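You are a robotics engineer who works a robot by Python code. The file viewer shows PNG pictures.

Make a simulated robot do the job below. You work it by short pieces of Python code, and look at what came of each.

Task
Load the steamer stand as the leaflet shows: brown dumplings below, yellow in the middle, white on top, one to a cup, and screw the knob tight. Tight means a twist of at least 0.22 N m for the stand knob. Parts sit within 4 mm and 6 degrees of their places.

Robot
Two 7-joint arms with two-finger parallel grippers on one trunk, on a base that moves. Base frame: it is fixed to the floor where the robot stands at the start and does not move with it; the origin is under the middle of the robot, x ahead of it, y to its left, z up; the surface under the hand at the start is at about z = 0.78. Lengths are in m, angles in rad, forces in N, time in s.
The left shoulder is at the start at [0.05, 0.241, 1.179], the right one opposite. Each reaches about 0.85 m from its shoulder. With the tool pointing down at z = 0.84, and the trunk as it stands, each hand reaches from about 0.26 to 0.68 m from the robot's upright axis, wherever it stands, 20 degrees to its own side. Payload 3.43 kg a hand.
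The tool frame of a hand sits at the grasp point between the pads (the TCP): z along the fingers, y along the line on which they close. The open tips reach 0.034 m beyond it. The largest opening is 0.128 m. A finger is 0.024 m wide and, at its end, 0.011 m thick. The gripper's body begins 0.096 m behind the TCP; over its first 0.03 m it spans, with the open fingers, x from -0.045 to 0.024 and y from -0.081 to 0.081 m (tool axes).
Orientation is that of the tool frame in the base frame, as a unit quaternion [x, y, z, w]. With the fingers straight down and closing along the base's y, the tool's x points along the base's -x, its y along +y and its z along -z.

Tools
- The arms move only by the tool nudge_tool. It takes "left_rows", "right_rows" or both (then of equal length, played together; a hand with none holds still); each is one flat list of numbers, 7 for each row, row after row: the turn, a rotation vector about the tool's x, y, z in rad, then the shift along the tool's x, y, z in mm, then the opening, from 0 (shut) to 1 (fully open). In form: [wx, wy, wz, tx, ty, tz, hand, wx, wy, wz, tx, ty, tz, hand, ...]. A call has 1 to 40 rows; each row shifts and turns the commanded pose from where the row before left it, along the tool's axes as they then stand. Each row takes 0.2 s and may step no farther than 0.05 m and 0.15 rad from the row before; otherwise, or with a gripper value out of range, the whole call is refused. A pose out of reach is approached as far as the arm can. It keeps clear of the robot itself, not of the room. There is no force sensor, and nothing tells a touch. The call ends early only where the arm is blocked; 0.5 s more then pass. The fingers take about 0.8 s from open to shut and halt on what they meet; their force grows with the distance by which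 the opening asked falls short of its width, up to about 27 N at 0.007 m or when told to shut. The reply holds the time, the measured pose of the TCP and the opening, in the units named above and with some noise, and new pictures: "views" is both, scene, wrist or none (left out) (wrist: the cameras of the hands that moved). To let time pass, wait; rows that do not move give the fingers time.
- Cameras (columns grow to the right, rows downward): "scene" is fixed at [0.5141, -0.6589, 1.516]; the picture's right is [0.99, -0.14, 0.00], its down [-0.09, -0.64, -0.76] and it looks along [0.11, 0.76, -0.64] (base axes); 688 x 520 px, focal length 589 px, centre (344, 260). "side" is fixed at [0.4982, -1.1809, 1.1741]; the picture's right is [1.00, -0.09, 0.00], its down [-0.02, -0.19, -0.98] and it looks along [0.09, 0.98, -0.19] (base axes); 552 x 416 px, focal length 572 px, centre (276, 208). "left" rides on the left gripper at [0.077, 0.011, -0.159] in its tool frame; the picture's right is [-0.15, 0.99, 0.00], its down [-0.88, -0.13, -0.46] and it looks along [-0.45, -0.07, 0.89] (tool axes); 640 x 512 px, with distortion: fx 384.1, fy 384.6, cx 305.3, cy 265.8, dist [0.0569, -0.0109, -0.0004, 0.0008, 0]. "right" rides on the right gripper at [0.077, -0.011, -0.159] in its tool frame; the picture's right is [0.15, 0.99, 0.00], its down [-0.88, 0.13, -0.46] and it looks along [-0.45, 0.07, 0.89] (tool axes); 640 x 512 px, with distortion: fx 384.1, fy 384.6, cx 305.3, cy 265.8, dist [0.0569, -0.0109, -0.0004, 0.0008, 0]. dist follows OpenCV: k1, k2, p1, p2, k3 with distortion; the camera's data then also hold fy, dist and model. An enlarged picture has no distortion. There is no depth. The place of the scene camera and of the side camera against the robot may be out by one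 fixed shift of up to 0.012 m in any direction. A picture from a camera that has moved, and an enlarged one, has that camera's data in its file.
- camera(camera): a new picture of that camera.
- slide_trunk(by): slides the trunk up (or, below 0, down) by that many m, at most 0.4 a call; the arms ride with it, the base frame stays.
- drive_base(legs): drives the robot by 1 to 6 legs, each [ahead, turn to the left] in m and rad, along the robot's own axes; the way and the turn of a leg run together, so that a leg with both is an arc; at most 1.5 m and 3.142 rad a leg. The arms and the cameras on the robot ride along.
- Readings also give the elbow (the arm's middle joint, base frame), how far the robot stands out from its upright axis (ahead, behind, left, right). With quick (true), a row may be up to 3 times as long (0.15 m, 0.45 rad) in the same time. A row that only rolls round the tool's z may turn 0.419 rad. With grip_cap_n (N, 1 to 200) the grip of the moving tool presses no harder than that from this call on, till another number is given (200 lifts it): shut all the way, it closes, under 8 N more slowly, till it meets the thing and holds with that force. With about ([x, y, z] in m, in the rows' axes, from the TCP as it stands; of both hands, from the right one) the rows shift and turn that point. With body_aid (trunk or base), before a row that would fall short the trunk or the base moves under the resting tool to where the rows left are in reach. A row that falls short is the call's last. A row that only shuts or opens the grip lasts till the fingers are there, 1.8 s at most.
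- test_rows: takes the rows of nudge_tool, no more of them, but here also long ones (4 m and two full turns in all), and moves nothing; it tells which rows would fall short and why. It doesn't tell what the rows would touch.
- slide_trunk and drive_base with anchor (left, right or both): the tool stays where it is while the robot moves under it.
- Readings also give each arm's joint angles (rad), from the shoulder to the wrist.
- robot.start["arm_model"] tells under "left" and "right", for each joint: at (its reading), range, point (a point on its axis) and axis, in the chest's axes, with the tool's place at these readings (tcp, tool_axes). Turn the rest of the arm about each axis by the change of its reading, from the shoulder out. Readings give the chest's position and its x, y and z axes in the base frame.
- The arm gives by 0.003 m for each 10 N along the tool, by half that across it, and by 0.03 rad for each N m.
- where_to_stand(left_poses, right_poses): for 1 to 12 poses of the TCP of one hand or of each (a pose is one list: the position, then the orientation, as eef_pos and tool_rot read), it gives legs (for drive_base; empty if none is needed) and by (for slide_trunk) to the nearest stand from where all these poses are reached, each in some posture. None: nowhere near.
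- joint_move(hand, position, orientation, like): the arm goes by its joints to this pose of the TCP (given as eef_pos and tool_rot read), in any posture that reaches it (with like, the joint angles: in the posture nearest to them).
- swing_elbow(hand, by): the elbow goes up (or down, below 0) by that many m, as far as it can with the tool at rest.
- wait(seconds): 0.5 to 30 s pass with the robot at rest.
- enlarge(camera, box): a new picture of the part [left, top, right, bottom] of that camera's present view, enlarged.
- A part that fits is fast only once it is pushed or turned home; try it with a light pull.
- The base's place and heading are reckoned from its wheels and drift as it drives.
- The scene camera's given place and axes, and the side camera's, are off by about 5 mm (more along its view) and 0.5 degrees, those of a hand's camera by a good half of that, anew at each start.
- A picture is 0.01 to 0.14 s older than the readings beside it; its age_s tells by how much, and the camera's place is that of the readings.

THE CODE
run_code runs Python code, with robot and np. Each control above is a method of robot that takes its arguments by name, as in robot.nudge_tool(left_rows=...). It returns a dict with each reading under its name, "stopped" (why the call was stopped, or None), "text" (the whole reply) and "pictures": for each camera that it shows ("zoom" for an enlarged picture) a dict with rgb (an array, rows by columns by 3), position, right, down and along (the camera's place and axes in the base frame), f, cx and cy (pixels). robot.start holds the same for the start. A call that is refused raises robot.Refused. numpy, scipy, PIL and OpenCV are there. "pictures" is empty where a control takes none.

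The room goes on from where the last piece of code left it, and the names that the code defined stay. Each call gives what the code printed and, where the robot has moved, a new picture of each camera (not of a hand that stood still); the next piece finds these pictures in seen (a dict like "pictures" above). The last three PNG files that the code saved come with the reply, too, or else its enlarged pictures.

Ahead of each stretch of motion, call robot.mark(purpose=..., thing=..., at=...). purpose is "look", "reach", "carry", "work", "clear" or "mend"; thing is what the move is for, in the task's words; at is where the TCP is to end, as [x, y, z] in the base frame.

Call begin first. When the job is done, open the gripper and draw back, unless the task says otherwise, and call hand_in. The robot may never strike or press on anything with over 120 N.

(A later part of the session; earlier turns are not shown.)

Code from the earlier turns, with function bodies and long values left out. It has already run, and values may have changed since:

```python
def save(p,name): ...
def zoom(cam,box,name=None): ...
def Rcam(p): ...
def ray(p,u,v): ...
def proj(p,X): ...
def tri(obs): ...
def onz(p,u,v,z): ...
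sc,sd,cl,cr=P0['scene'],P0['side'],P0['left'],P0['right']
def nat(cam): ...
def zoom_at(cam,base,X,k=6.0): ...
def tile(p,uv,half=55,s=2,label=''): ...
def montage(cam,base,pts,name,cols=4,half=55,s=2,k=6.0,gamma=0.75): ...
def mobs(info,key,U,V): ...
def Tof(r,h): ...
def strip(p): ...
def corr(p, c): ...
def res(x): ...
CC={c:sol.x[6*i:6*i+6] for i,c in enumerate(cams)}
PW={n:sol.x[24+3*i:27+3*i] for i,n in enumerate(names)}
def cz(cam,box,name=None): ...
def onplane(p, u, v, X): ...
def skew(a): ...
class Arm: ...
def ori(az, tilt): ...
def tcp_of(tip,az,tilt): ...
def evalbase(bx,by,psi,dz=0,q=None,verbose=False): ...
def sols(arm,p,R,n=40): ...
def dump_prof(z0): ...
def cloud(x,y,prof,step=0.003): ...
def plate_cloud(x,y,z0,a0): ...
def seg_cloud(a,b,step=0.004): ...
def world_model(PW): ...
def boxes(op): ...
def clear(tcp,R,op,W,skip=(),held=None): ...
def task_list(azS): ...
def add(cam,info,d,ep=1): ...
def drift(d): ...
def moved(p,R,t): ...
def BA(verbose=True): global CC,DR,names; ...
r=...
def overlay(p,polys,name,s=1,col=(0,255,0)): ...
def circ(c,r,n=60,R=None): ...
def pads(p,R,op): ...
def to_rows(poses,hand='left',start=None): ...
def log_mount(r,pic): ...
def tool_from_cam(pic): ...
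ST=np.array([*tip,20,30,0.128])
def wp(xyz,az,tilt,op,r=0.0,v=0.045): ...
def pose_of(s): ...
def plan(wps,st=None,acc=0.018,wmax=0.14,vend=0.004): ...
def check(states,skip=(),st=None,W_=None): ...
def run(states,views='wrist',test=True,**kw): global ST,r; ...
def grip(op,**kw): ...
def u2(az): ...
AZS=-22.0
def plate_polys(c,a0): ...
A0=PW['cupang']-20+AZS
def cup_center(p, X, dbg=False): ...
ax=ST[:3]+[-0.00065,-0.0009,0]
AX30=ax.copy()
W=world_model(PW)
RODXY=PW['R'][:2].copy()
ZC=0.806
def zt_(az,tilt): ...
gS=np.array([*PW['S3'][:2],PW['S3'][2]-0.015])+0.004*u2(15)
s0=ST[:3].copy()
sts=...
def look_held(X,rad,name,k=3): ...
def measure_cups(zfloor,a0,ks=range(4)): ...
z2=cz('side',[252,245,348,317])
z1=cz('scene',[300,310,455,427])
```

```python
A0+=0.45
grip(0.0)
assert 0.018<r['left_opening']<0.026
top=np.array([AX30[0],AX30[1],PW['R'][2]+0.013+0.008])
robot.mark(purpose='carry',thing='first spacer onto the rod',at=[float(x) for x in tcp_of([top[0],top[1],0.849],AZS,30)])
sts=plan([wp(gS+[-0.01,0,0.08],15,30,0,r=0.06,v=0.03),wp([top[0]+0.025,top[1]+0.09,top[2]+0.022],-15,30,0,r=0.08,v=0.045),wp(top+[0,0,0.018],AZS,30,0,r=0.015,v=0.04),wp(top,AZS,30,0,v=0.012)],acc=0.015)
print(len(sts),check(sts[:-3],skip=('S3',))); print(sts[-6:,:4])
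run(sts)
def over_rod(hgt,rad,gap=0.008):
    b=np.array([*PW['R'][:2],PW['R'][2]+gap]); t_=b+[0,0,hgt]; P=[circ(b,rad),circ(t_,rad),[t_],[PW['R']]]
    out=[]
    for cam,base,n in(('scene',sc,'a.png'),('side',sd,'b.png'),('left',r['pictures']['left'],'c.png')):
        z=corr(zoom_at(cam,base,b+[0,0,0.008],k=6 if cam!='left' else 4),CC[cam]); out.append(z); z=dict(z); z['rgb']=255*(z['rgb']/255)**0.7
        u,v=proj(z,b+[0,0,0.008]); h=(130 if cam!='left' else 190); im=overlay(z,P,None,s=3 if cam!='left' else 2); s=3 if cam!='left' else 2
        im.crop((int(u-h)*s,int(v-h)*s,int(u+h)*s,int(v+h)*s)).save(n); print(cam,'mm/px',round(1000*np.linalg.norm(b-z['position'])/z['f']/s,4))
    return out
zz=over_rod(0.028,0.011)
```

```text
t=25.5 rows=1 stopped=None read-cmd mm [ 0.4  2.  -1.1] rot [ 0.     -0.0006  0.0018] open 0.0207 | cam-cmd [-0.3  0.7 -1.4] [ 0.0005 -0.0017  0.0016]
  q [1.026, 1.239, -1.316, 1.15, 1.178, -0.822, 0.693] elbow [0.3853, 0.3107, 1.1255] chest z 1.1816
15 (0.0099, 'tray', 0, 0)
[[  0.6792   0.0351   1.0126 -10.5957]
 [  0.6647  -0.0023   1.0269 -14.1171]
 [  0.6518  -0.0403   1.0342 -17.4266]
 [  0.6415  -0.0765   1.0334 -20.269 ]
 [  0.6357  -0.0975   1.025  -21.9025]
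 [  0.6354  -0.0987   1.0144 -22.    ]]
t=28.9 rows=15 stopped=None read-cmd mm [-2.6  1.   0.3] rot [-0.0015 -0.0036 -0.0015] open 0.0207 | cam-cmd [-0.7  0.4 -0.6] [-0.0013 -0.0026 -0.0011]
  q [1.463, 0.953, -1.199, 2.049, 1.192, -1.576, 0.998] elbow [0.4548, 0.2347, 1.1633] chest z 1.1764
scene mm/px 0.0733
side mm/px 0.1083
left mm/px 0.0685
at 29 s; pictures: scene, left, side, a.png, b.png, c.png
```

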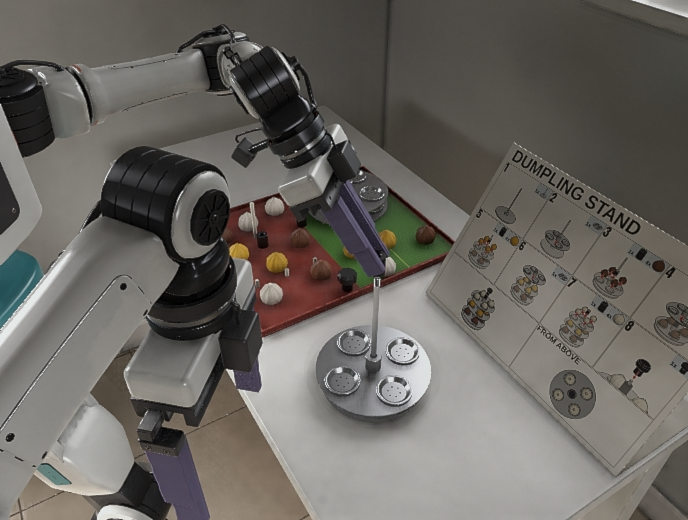

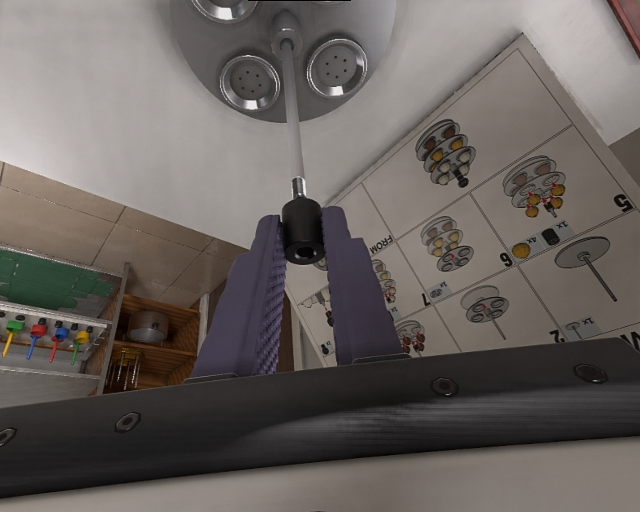

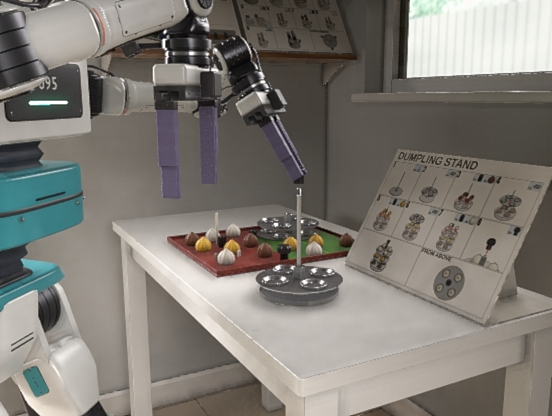

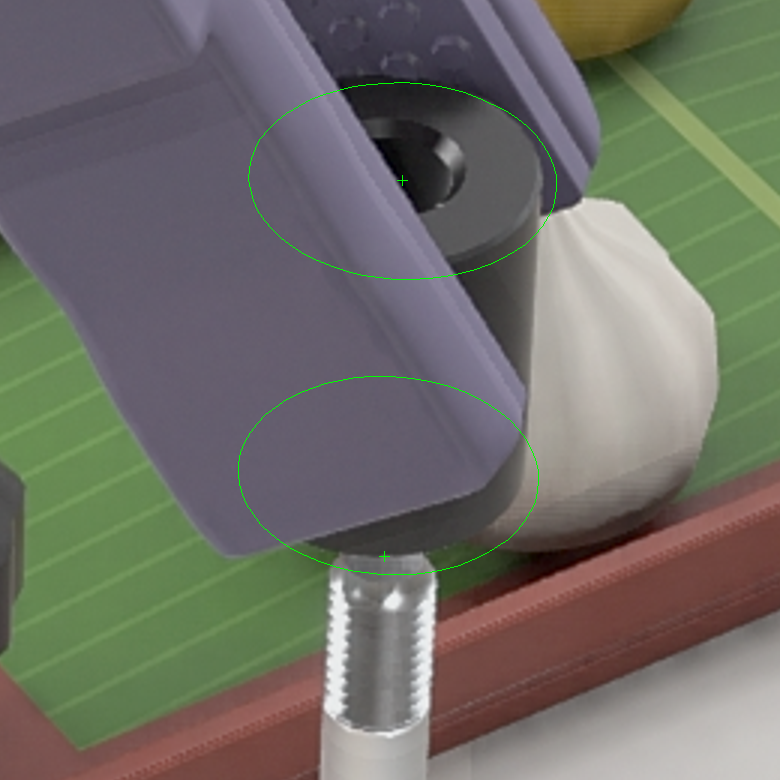

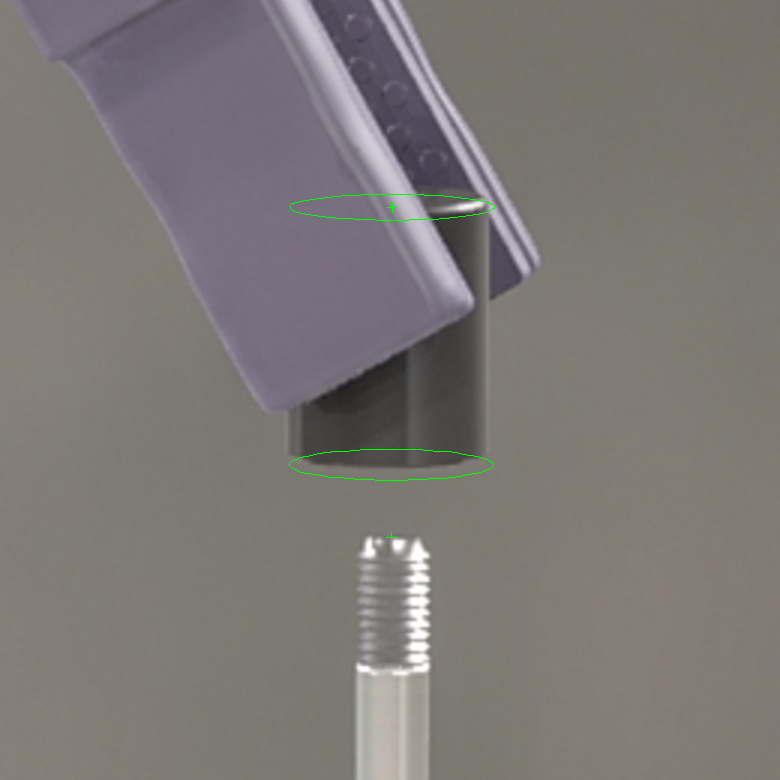

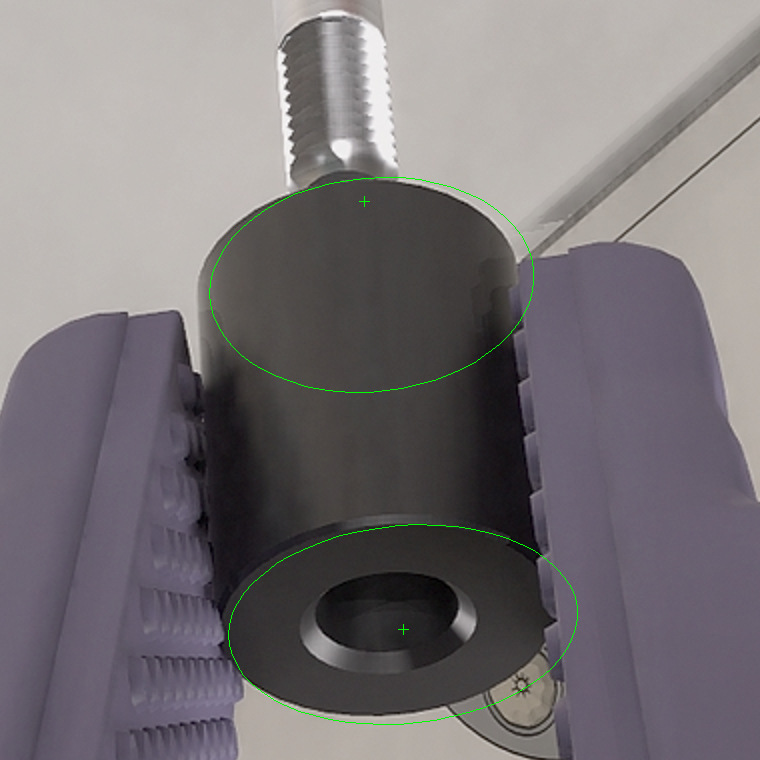

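```python
ax=ST[:3]+[0.0004,-0.0005,0]
sts=plan([wp(ax+[0,0,-0.004],AZS,30,0,r=0.002,v=0.005),wp(ax+[0,0,-0.017],AZS,30,0,r=0.002,v=0.005),wp([ax[0]-0.0003,ax[1]+0.0003,0.860],AZS,30,0,r=0.005,v=0.025),wp([ax[0]-0.0003,ax[1]+0.0003,0.8485],AZS,30,0,v=0.008)],acc=0.010,vend=0.002)
run(sts)
def side_check(name,z,polys):
    q=corr(zoom_at('side',sd,[*RODXY,z]),CC['side']); overlay(q,polys,name)
side_check('a.png',0.85,[[np.array([*RODXY,0.8363])],[np.array([*RODXY,0.8643])]])
save(zoom_at('left',r['pictures']['left'],[*RODXY,0.845],k=3),'b.png')
```

```text
t=31.8 rows=12 stopped=None read-cmd mm [ 0.1 -0.3 -1.9] rot [-0.0015 -0.0036 -0.0015] open 0.0207 | cam-cmd [-1.6  0.9 -0.8] [-0.0009 -0.0029 -0.0004]
  q [1.147, 0.965, -1.396, 2.021, 0.813, -1.251, 1.101] elbow [0.4375, 0.2409, 1.1052] chest z 1.1803
at 32 s; pictures: scene, left, side, a.png, b.png
```

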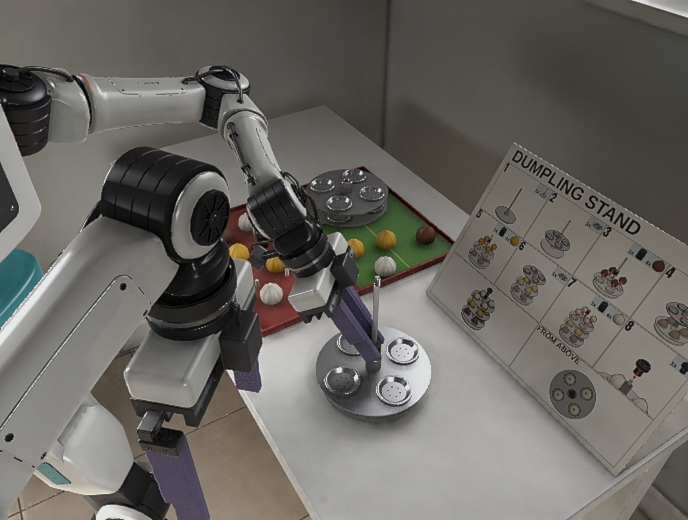

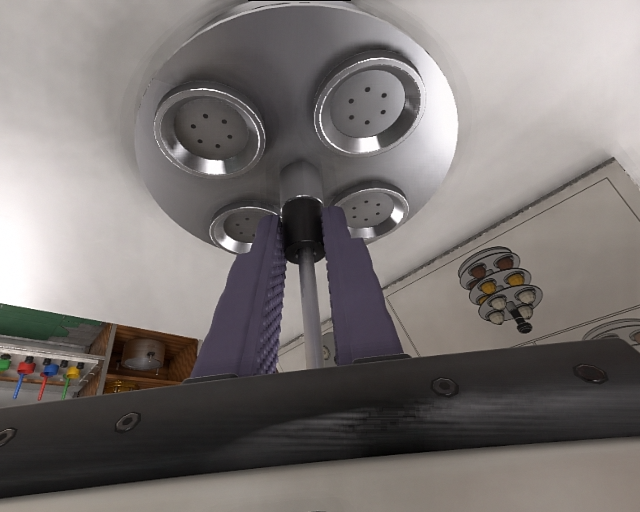

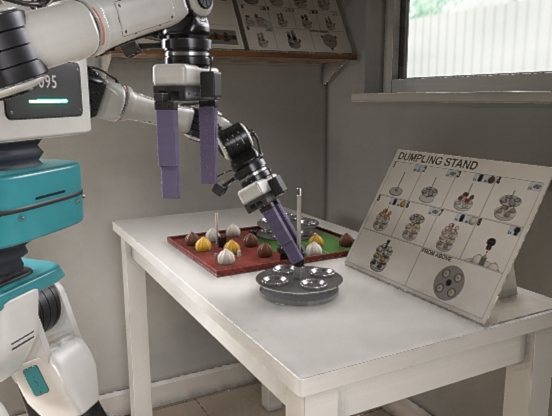

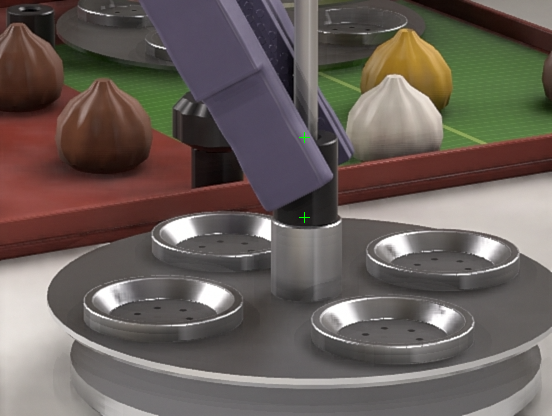

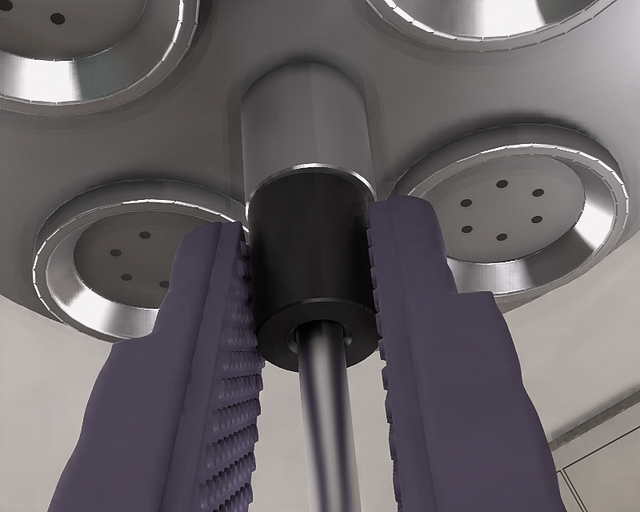

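```python
def box_polys(p,R,B):
    P=[]
    for lo,hi in B:
        c=np.array([[x,y,z] for x in(lo[0],hi[0]) for y in(lo[1],hi[1]) for z in(lo[2],hi[2])]); c=p+R.apply(c)
        for i,j in[(0,1),(2,3),(4,5),(6,7),(0,2),(1,3),(4,6),(5,7),(0,4),(1,5),(2,6),(3,7)]: P.append([c[i],c[j]])
    return P
p_,R_=Tof(r,'left')
za_=cz('side',[200,150,320,240]); overlay(za_,box_polys(p_,R_,boxes(0.021)[6:9]),'a.png',s=2)
zb_=cz('scene',[240,215,385,325]); overlay(zb_,box_polys(p_,R_,boxes(0.021)[6:9]),'b.png',s=1)
```

```text
at 32 s; pictures: a.png, b.png
```

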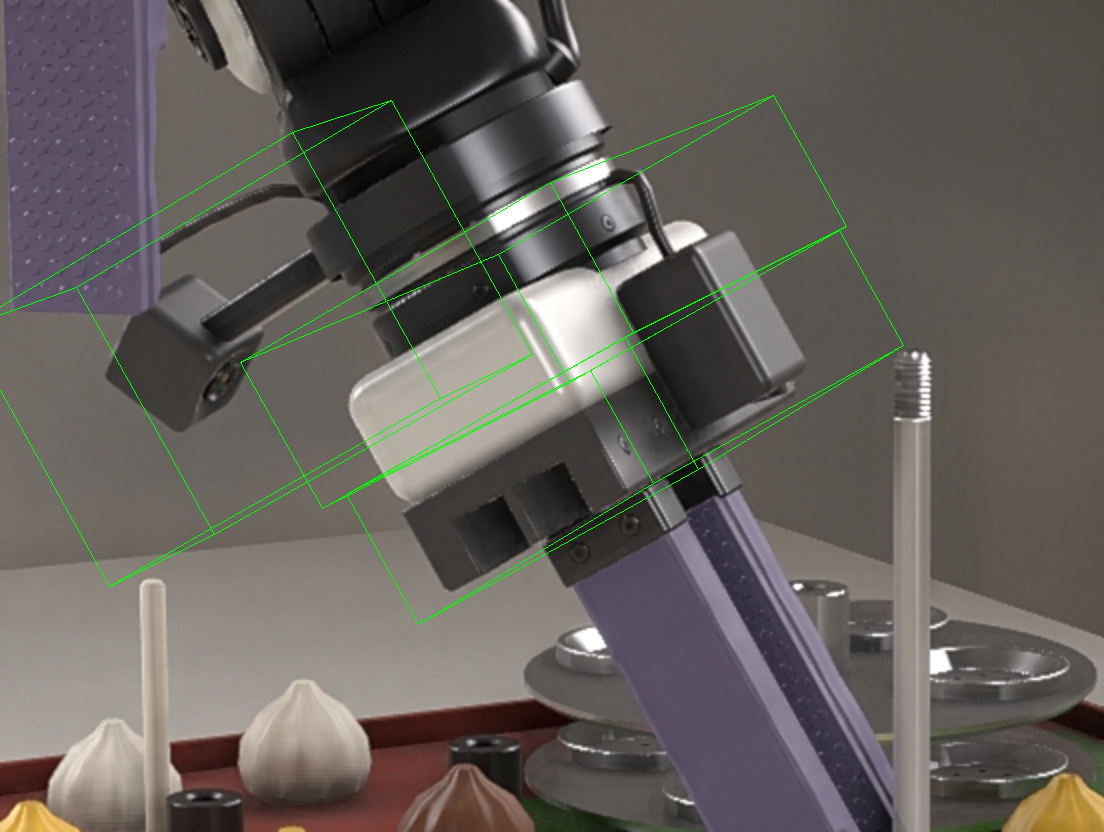

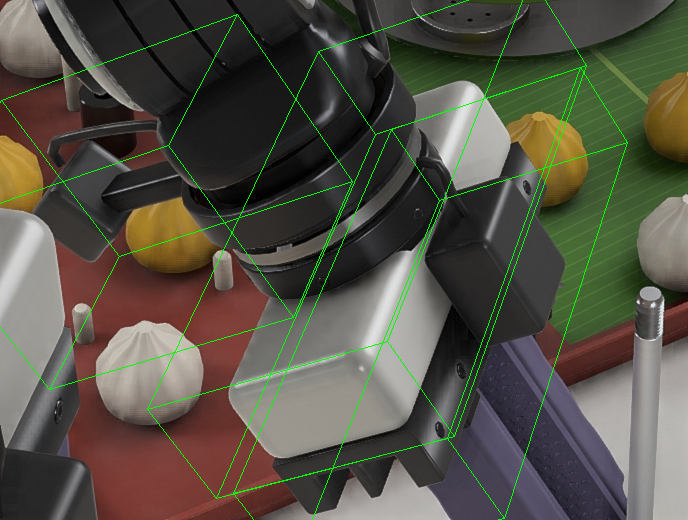

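```python
def boxes(op):
    h=op/2; B=[]
    for s in(1,-1):
        for (z0,z1,t,w) in[(0.0,0.034,0.012,0.012),(-0.07,0.0,0.018,0.013),(-0.096,-0.07,0.02,0.015)]:
            B.append(([-w,min(s*h,s*(h+t)),z0],[w,max(s*h,s*(h+t)),z1]))
    B+=[([-0.045,-0.081,-0.146],[0.024,0.081,-0.096]),([-0.04,-0.04,-0.28],[0.04,0.04,-0.146]),([0.06,-0.012,-0.2],[0.105,0.034,-0.149]),([0.03,-0.005,-0.2],[0.07,0.025,-0.163])]
    return np.array(B)
prh,Rrh=Tof(r,'right')
pts=[]
for lo,hi in boxes(0.128):
    g_=np.stack(np.meshgrid(*[np.linspace(lo[i],hi[i],max(2,int((hi[i]-lo[i])/0.012)+1)) for i in range(3)]),-1).reshape(-1,3); pts.append(prh+Rrh.apply(g_))
W['righthand']=np.vstack(pts)
def spacer_cloud(z0): return cloud(*RODXY,[(z0,0.011),(z0+0.028,0.011),(z0+0.028,0.005)])
W['S3']=spacer_cloud(0.8363)
ZT=0.7853
def dgrip(xy,zfloor,az,tilt,low=0.0065):
    return np.array([xy[0],xy[1],zfloor+low+0.011*np.sin(np.radians(tilt))])+min(0.004,0.0003*tilt)*u2(az)
def held_clear(states,off_fn,prof,skip):
    # clearance of the carried dumpling (as a ball) to the rest
    worst=(9,); prev=ST
    for i,s in enumerate(states):
        for t in(0.33,0.67,1):
            x=prev+(s-prev)*t; c=x[:3]+off_fn(x)
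            for k,cl_ in W.items():
                if k in skip: continue
                d=np.linalg.norm(cl_-c,axis=1).min()-prof
                if d<worst[0]: worst=(round(float(d),4),k,i)
        prev=s
    return worst
def mark(purpose,thing,s): robot.mark(purpose=purpose,thing=thing,at=[float(x) for x in pose_of(s)[0]])
s0=ST[:3].copy()
mark('clear','first spacer',np.r_[s0-0.06*zt_(AZS,30),ST[3:]])
grip(0.036,views='none')
az=-40; gD=dgrip(PW['B2'],ZT,az,0)
sts=plan([wp(s0-0.085*zt_(AZS,30),AZS,30,0.04,r=0.05,v=0.03),wp([gD[0],gD[1],0.90],az,0,0.054,r=0.06),wp(gD+[0,0,0.03],az,0,0.054,r=0.005,v=0.03),wp(gD,az,0,0.054,v=0.014)])
print(len(sts),check(sts[:3]),check(sts[3:-3],st=sts[2]),check(sts[-3:],st=sts[-4],skip=('B2',)))
mark('reach','brown dumpling 1',sts[-1])
run(sts)
def look_dump(X,name,k=3):
    X=np.array([X[0],X[1],X[2]]); z=corr(zoom_at('left',r['pictures']['left'],X-[0,0,0.015],k=k),CC['left']); z['rgb']=255*(z['rgb']/255)**0.7; overlay(z,[circ(X-[0,0,0.0255],0.02),[X]],name); return z
zD=look_dump(PW['B2'],'a.png'); save(zoom_at('side',sd,PW['B2']),'b.png')
```

```text
t=32.5 rows=1 stopped=None read-cmd mm [ 0.2 -0.2 -2. ] rot [-0.0002 -0.0039  0.0009] open 0.0354
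  q [1.147, 0.965, -1.395, 2.021, 0.813, -1.251, 1.101] elbow [0.4402, 0.2421, 1.1054] chest z 1.1803
15 (0.0059, 'S3', 0, 0) (0.0286, 'B2', 3, 8) (0.0149, 'S2', 0, 1)
t=35.9 rows=15 stopped=None read-cmd mm [-1.4  0.1 -0.9] rot [ 0.0012 -0.0026  0.0021] open 0.0532 | cam-cmd [-1.   0.3 -0.2] [ 0.0008 -0.0017 -0.    ]
  q [0.997, 1.627, -1.395, 1.761, 1.52, -1.175, -0.192] elbow [0.3001, 0.3682, 1.179] chest z 1.1756
at 36 s; pictures: scene, left, side, a.png, b.png
```

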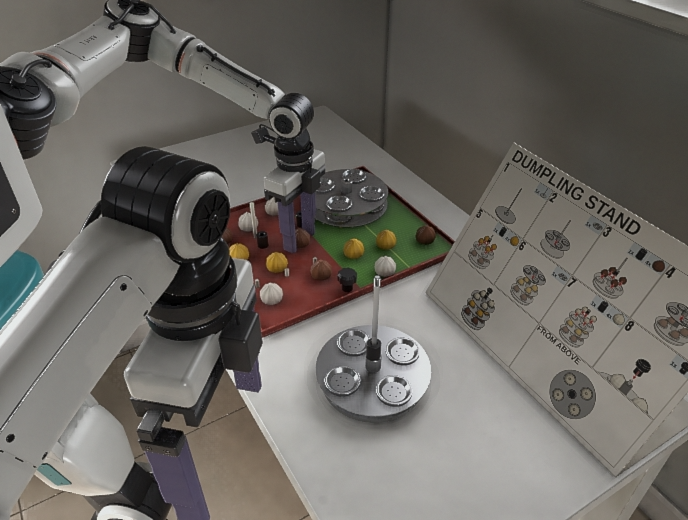

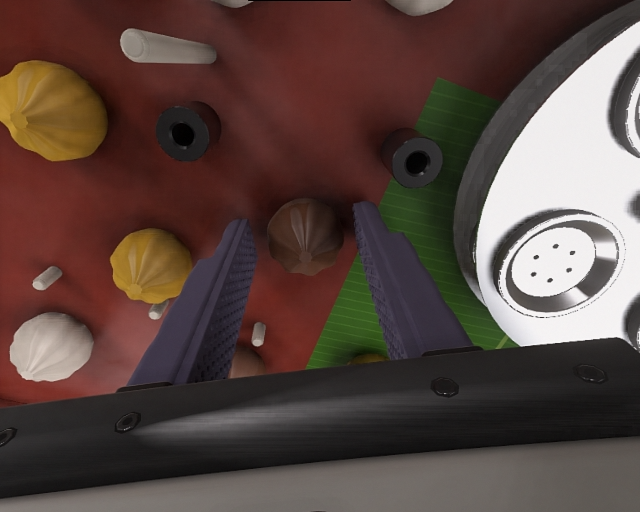

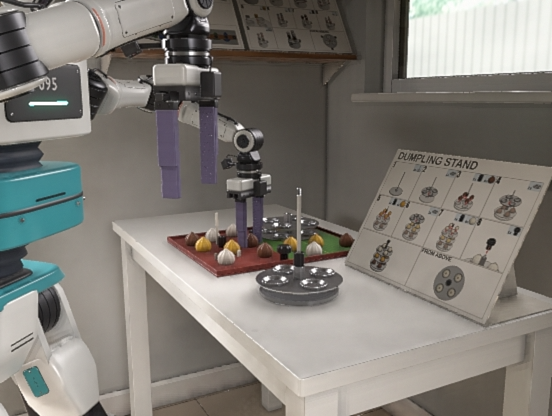

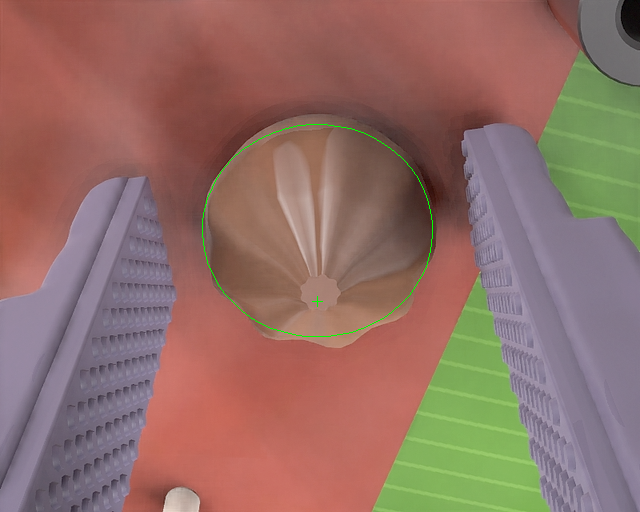

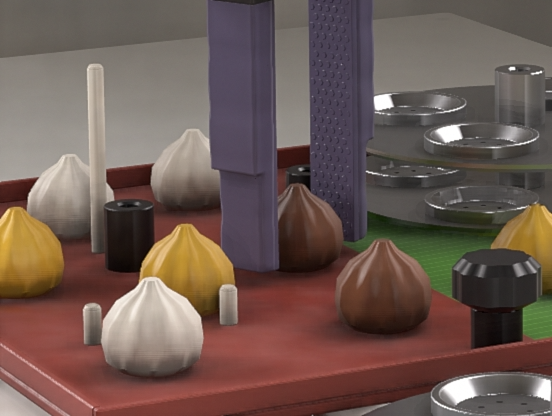

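```python
grip(0.0,grip_cap_n=8)
zD2=look_dump(PW['B2'],'a.png')
assert 0.033<r['left_opening']<0.043
def cupxy(k,a0=None): return RODXY+0.055*u2((A0 if a0 is None else a0)+90*k)[:2]
ZF=[0.8107,0.8687,0.9267]
def rodpt(ang,rad,z): return np.array([*RODXY,z])+rad*u2(ang)
azp=-29; pD=dgrip(cupxy(3),ZF[0],azp,0)+[0,0,0.001]
sts=plan([wp(gD+[0,0,0.095],az,0,0,r=0.05,v=0.03),wp(rodpt(35,0.115,0.89),-32,0,0,r=0.08),wp(rodpt(-32,0.085,0.888),azp,0,0,r=0.04,v=0.035),wp([pD[0],pD[1],0.882],azp,0,0,r=0.025,v=0.03),wp(pD+[0,0,0.02],azp,0,0,r=0.005,v=0.025),wp(pD,azp,0,0,v=0.010)],acc=0.015,vend=0.003)
def chk_carry(sts,name,op=0.04,rad=0.021):
    s2=sts.copy(); s2[:,5]=op; st=ST.copy(); st[5]=op
    a=check(s2[:-2],skip=(name,),st=st); b=check(s2[-2:],skip=(name,),st=s2[-3])
    h=held_clear(sts[:-2],lambda x:np.array([0,0,0.006-0.011*np.sin(np.radians(x[4]))])-min(0.004,0.0003*x[4])*u2(x[3]),rad,(name,))
    print('rows',len(sts),'hand',a,'end',b,'held',h); return a,b,h
chk_carry(sts,'B2')
```

```text
t=37.5 rows=1 stopped=None read-cmd mm [-1.6  0.1 -1. ] rot [ 0.0012 -0.0026  0.0021] open 0.0383 | cam-cmd [-1.2  0.3 -0.3] [ 0.0012 -0.002   0.0001]
  q [0.997, 1.627, -1.395, 1.763, 1.518, -1.173, -0.192] elbow [0.3001, 0.3682, 1.179] chest z 1.1755
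rows 19 hand (0.0156, 'rod', 6, 15) end (0.0022, 'P1', 0, 1) held (0.0125, 'P1', 16)
at 38 s; pictures: scene, left, side, a.png
```

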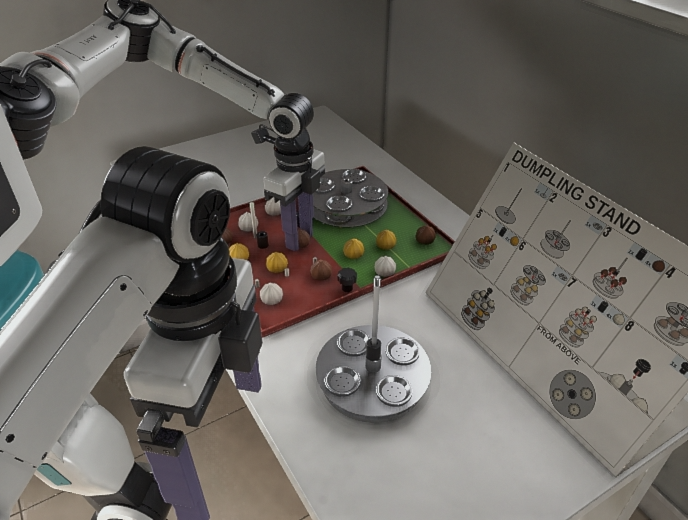

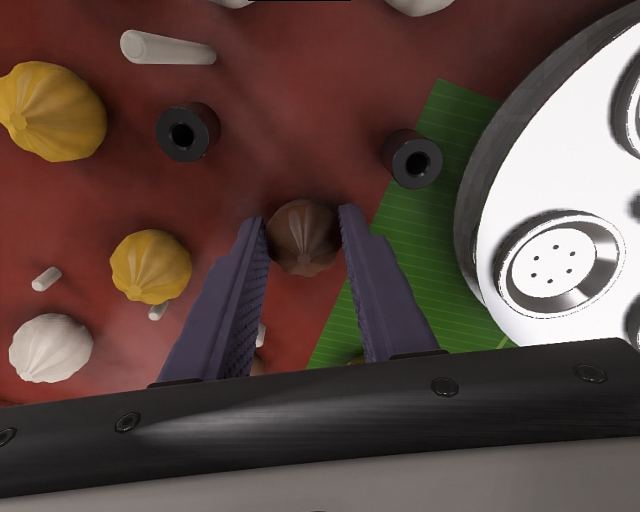

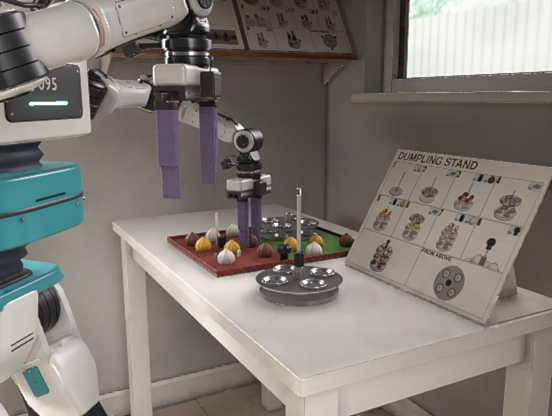

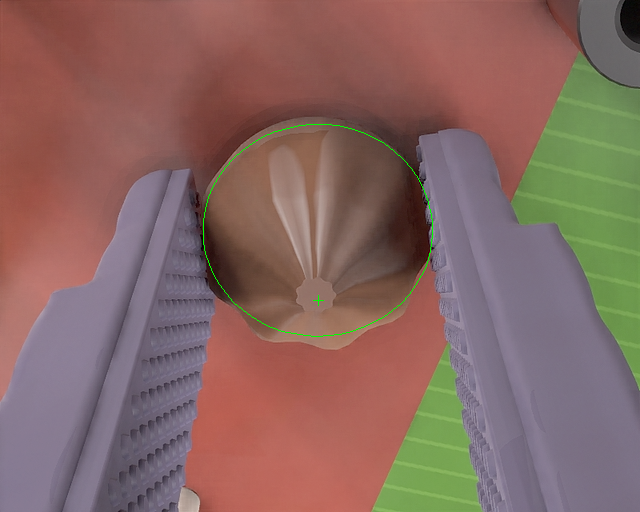

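```python
mark('carry','brown dumpling 1 into a cup of the lowest plate',sts[-1])
run(sts)
def look_cup(k,layer,n1='a.png',n2='b.png',n3='c.png',a0=None):
    c=np.array([*cupxy(k,a0),ZF[layer]]); P=[[c+[0,0,0.0365]],circ(c+[0,0,0.0056],0.026)]
    for cam,base,n,kk in(('left',r['pictures'].get('left'),n1,3),('scene',sc,n2,6),('side',sd,n3,6)):
        if n and base is not None:
            z=corr(zoom_at(cam,base,c+[0,0,0.015],k=kk),CC[cam]); z['rgb']=255*(z['rgb']/255)**0.75; overlay(z,P,n)
look_cup(3,0)
```

```text
t=41.8 rows=19 stopped=None read-cmd mm [-0.6 -0.2 -0.5] rot [-0.001  -0.0039  0.0007] open 0.0379 | cam-cmd [-0.3 -0.7 -1.7] [ 0.0002 -0.0048 -0.0031]
  q [1.288, 0.494, -1.379, 1.215, 1.316, -1.534, 0.55] elbow [0.4912, 0.1041, 1.1019] chest z 1.1777
at 42 s; pictures: scene, left, side, a.png, b.png, c.png
```

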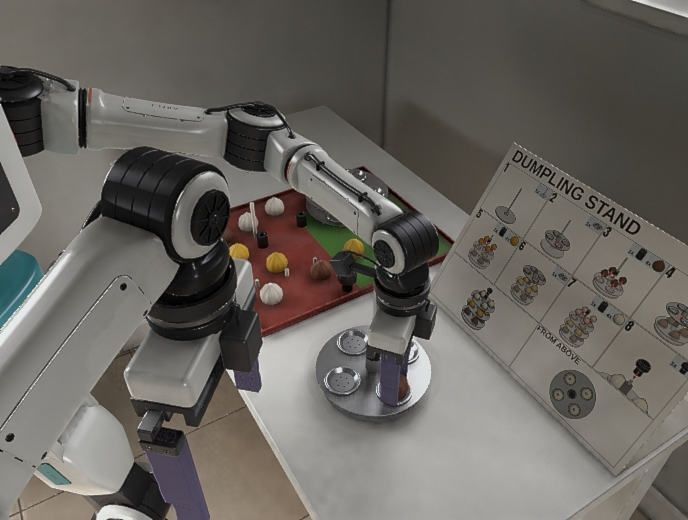

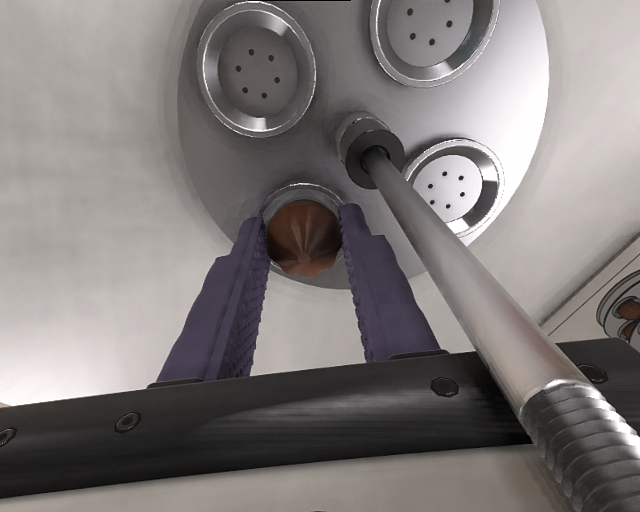

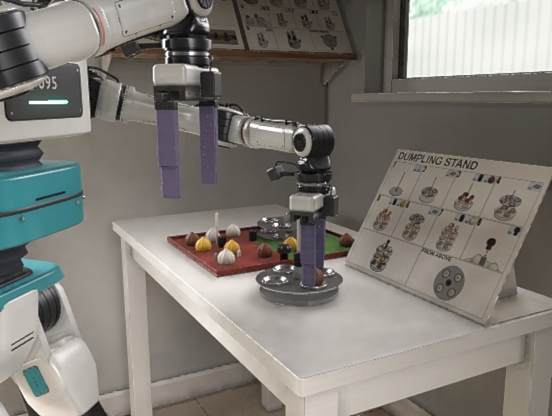

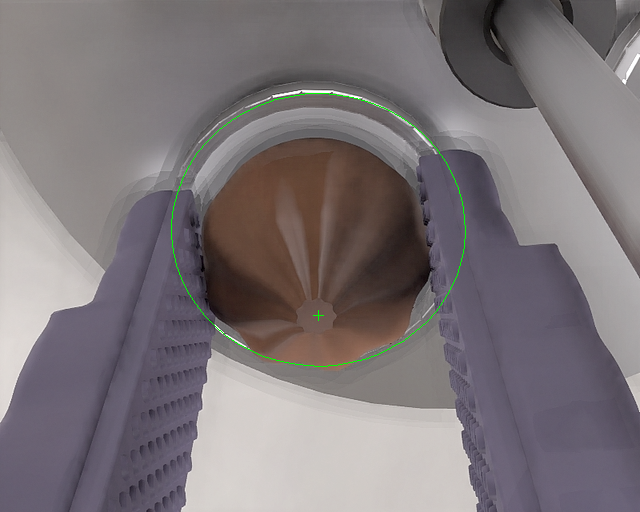

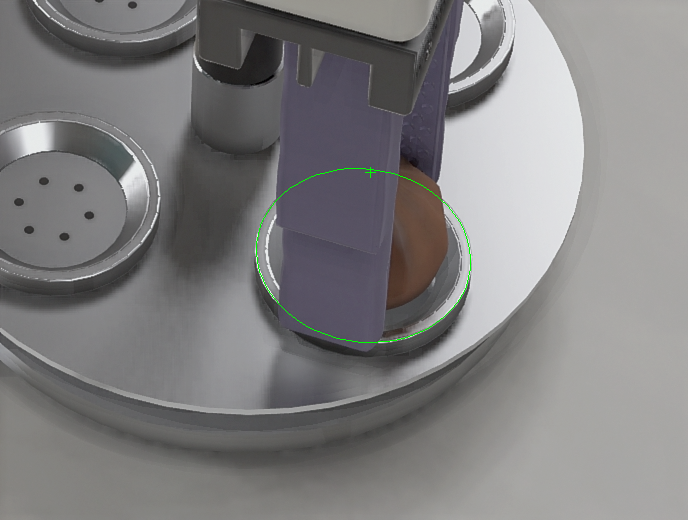

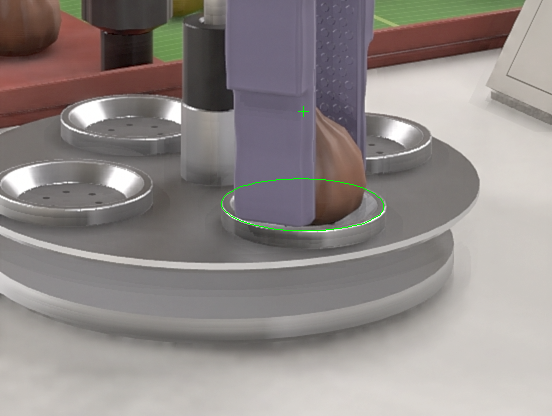

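```python
def set_dump(name,k,layer,a0=None): W[name]=cloud(*cupxy(k,a0),dump_prof(ZF[layer]))
def release(thing,op=0.050):
    mark('clear',thing,ST+[0,0,0.05,0,0,0]); grip(op,views='none')
def reach_dump(name,az,tilt,vias,thing,go=True,hover=0.9,op=0.054,low=0.0065):
    g=dgrip(PW[name],ZT,az,tilt,low); z=zt_(az,tilt)
    sts=plan(vias+[wp(g-z*(hover-g[2])/-z[2],az,tilt,op,r=0.06),wp(g-0.03*z,az,tilt,op,r=0.005,v=0.03),wp(g,az,tilt,op,v=0.014)])
    a,b,c=check(sts[:2]),check(sts[2:-3],st=sts[1]),check(sts[-3:],st=sts[-4],skip=(name,))
    print('rows',len(sts),'start',a,'way',b,'end',c)
    if go:
        assert a[0]>0.0015 and b[0]>0.006 and c[0]>0.003
        mark('reach',thing,sts[-1]); run(sts)
    return sts
release('brown dumpling 1'); set_dump('B2',3,0)
s0=ST[:3].copy()
sts=reach_dump('B1',0,0,[wp([s0[0],s0[1],0.89],-29,0,0.05,r=0.025,v=0.03),wp(rodpt(35,0.085,0.895),-27,0,0.052,r=0.05,v=0.04),wp([0.45,0.20,0.91],-8,0,0.054,r=0.06)],'brown dumpling 2',hover=0.905)
look_dump(PW['B1'],'a.png'); look_cup(3,0,None,'b.png','c.png')
```

```text
t=42.5 rows=1 stopped=None read-cmd mm [-0.6 -0.1 -0.6] rot [-0.001  -0.0039  0.0007] open 0.0501
  q [1.288, 0.494, -1.379, 1.215, 1.314, -1.534, 0.55] elbow [0.4912, 0.1041, 1.1019] chest z 1.1777
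rows 20 start (0.0048, 'B2', 0, 0) way (0.0168, 'rod', 6, 0) end (0.0089, 'Y1', 3, 2)
t=47.3 rows=20 stopped=None read-cmd mm [-0.9  0.2  0.2] rot [ 0.002  0.002 -0.002] open 0.0556 | cam-cmd [-0.3 -0.5 -0.3] [ 0.0021  0.0011 -0.0007]
  q [1.192, 2.07, -1.801, 2.173, 1.386, -1.007, 0.489] elbow [0.1707, 0.3858, 1.2239] chest z 1.1805
at 47 s; pictures: scene, left, side, a.png, b.png, c.png
```

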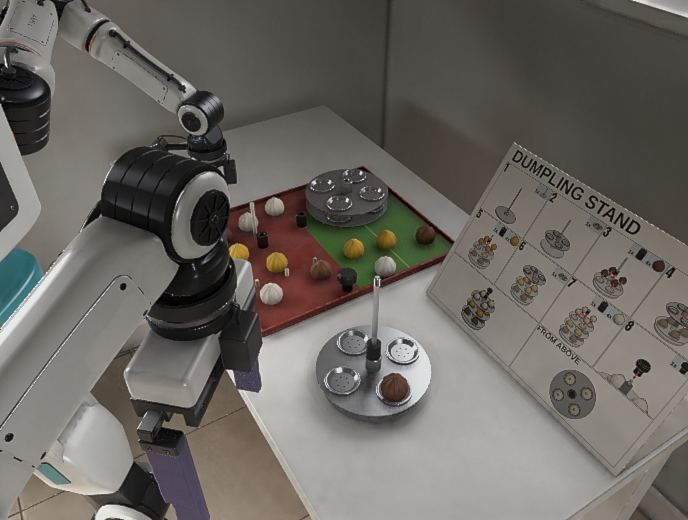

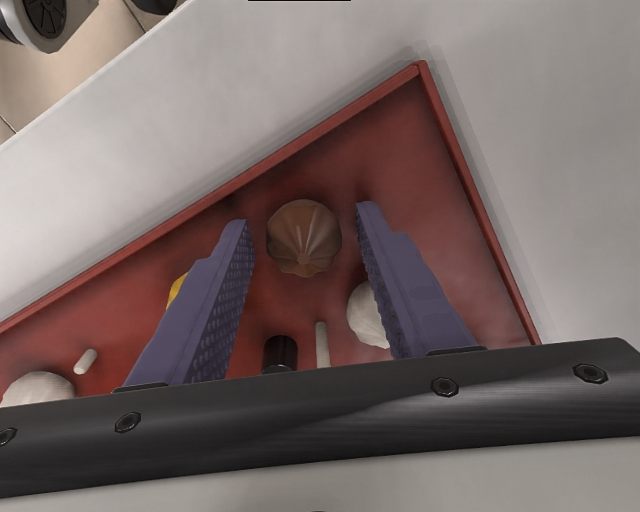

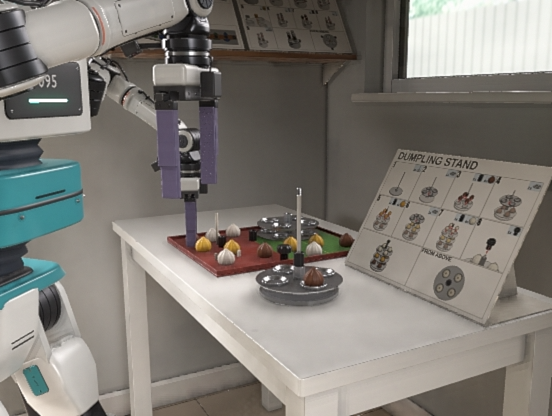

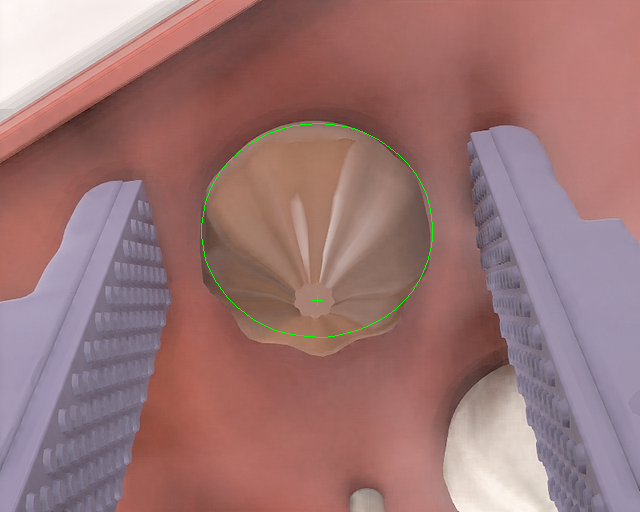

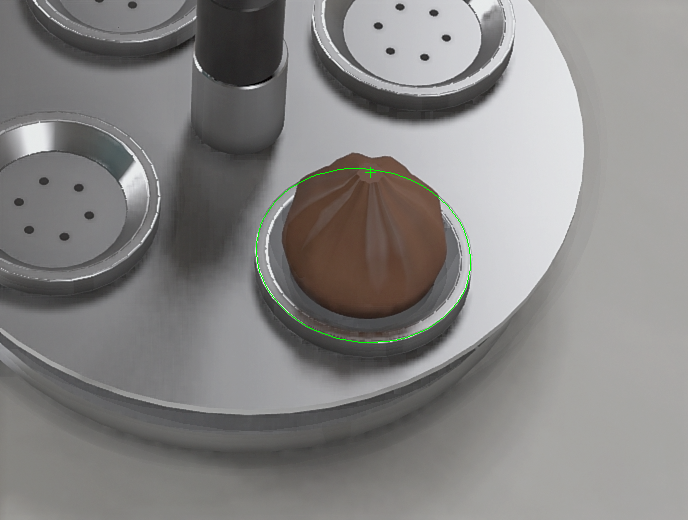

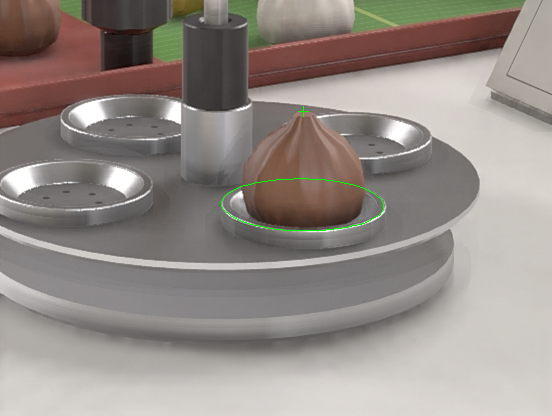

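```python
def take(name):
    grip(0.0,grip_cap_n=8,views='none'); assert 0.035<r['left_opening']<0.042
def carry_dump(name,k,layer,az,vias,thing,hover,lift=0.105,go=True,dxy=(0,0)):
    tilt=ST[4]; p=dgrip(cupxy(k)+dxy,ZF[layer],az,tilt)+[0,0,0.001]; s0=ST[:3].copy()
    sts=plan([wp(s0+[0,0,lift],ST[3],tilt,0,r=0.05,v=0.03)]+vias+[wp([p[0],p[1],hover],az,tilt,0,r=0.035,v=0.04),wp(p+[0,0,0.02],az,tilt,0,r=0.005,v=0.025),wp(p,az,tilt,0,v=0.010)],acc=0.015,vend=0.003)
    a,b,h=chk_carry(sts,name)
    if go:
        assert a[0]>0.006 and b[0]>0.001 and h[0]>0.002
        mark('carry',thing,sts[-1]); run(sts)
    return sts
take('B1')
sts=carry_dump('B1',0,0,-15,[wp([0.46,0.19,0.905],-3,0,0,r=0.06),wp(rodpt(55,0.13,0.895),-13,0,0,r=0.06)],'brown dumpling 2 into a cup of the lowest plate',0.89,lift=0.11)
look_cup(0,0,'a.png','b.png','c.png')
```

```text
t=49.1 rows=1 stopped=None read-cmd mm [-0.8  0.2  0.2] rot [ 0.004  0.002 -0.002] open 0.0388
  q [1.192, 2.07, -1.801, 2.173, 1.386, -1.007, 0.489] elbow [0.1707, 0.3858, 1.2239] chest z 1.1805
rows 19 hand (0.0143, 'tray', 3, 0) end (0.0022, 'P1', 0, 1) held (0.0124, 'P1', 16)
t=53.3 rows=19 stopped=None read-cmd mm [ 1.4  1.1 -1. ] rot [-0.0042 -0.0015  0.0032] open 0.0388 | cam-cmd [ 0.7  1.8 -0.3] [-0.0007 -0.0017  0.0003]
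  q [1.265, 0.641, -1.339, 1.206, 1.326, -1.524, 0.637] elbow [0.4819, 0.1473, 1.1032] chest z 1.1802
at 53 s; pictures: scene, left, side, a.png, b.png, c.png
```

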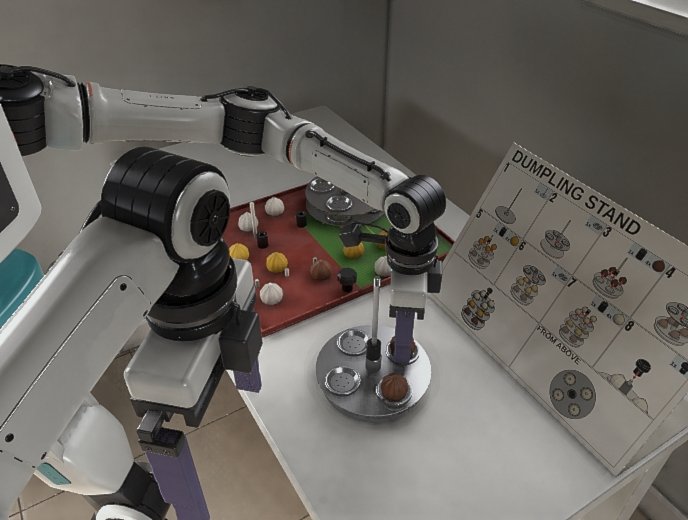

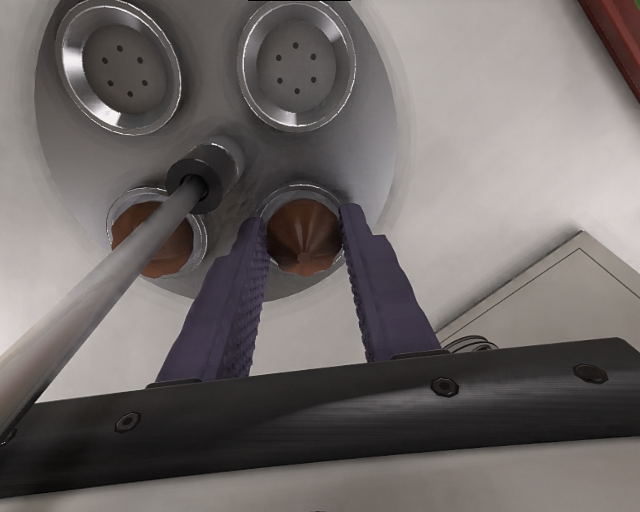

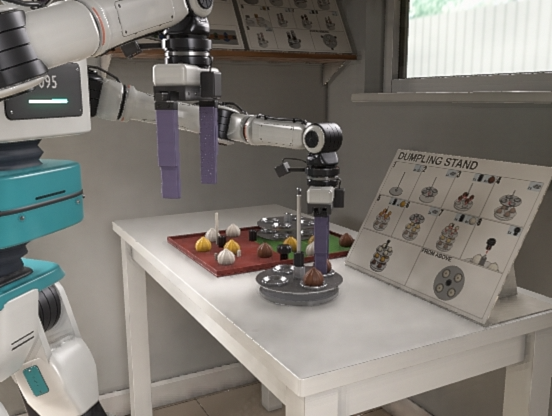

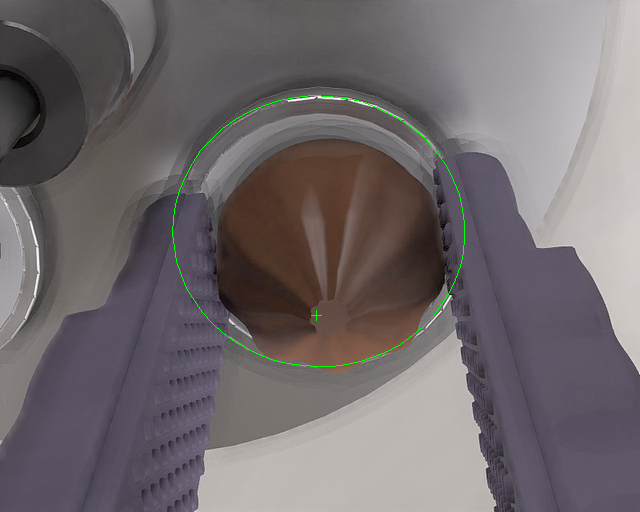

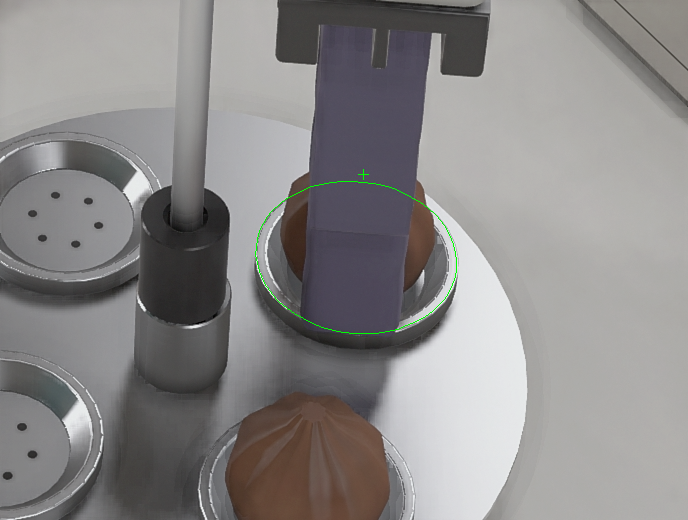

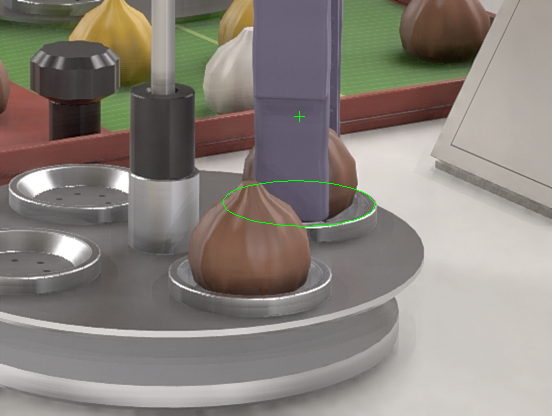

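```python
def ty(az): return u2(az+90)
s=ST.copy(); s[:3]+=-0.002*ty(-15)+[0,0,-0.0005]
run([s],test=False,views='none')
release('brown dumpling 2'); set_dump('B1',0,0)
s0=ST[:3].copy()
for az in (10,15,20,25,30):
    g=dgrip(PW['B4'],ZT,az,18); print(az,clear(tcp_of(g,az,18),ori(az,18),0.052,W,skip=('B4',)))
sts=reach_dump('B4',22,18,[wp([s0[0]+0.003,s0[1],0.895],-15,0,0.05,r=0.03,v=0.03),wp([0.70,0.04,0.905],-3,7,0.052,r=0.06)],'brown dumpling 3',hover=0.895,op=0.052,go=False)
```

```text
t=53.8 rows=1 stopped=None read-cmd mm [0.5 0.4 0.1] rot [-0.0042 -0.0015  0.0032] open 0.0388
  q [1.265, 0.635, -1.339, 1.204, 1.326, -1.524, 0.641] elbow [0.4822, 0.1443, 1.1047] chest z 1.1802
t=54.6 rows=1 stopped=None read-cmd mm [0.5 0.4 0.1] rot [-0.0042 -0.0015  0.0032] open 0.0499
  q [1.265, 0.635, -1.339, 1.203, 1.326, -1.524, 0.641] elbow [0.4823, 0.1493, 1.1052] chest z 1.1802
10 (0.01339838212520853, 'tray', 0)
15 (0.016475358356860356, 'tray', 0)
20 (0.019531207905242057, 'tray', 0)
25 (0.020495387826042856, 'tray', 3)
30 (0.01740976511641103, 'tray', 3)
rows 14 start (0.0029, 'B1', 0, 0) way (0.0184, 'rod', 6, 0) end (0.0208, 'tray', 0, 2)
at 55 s; pictures: scene, left, side
```

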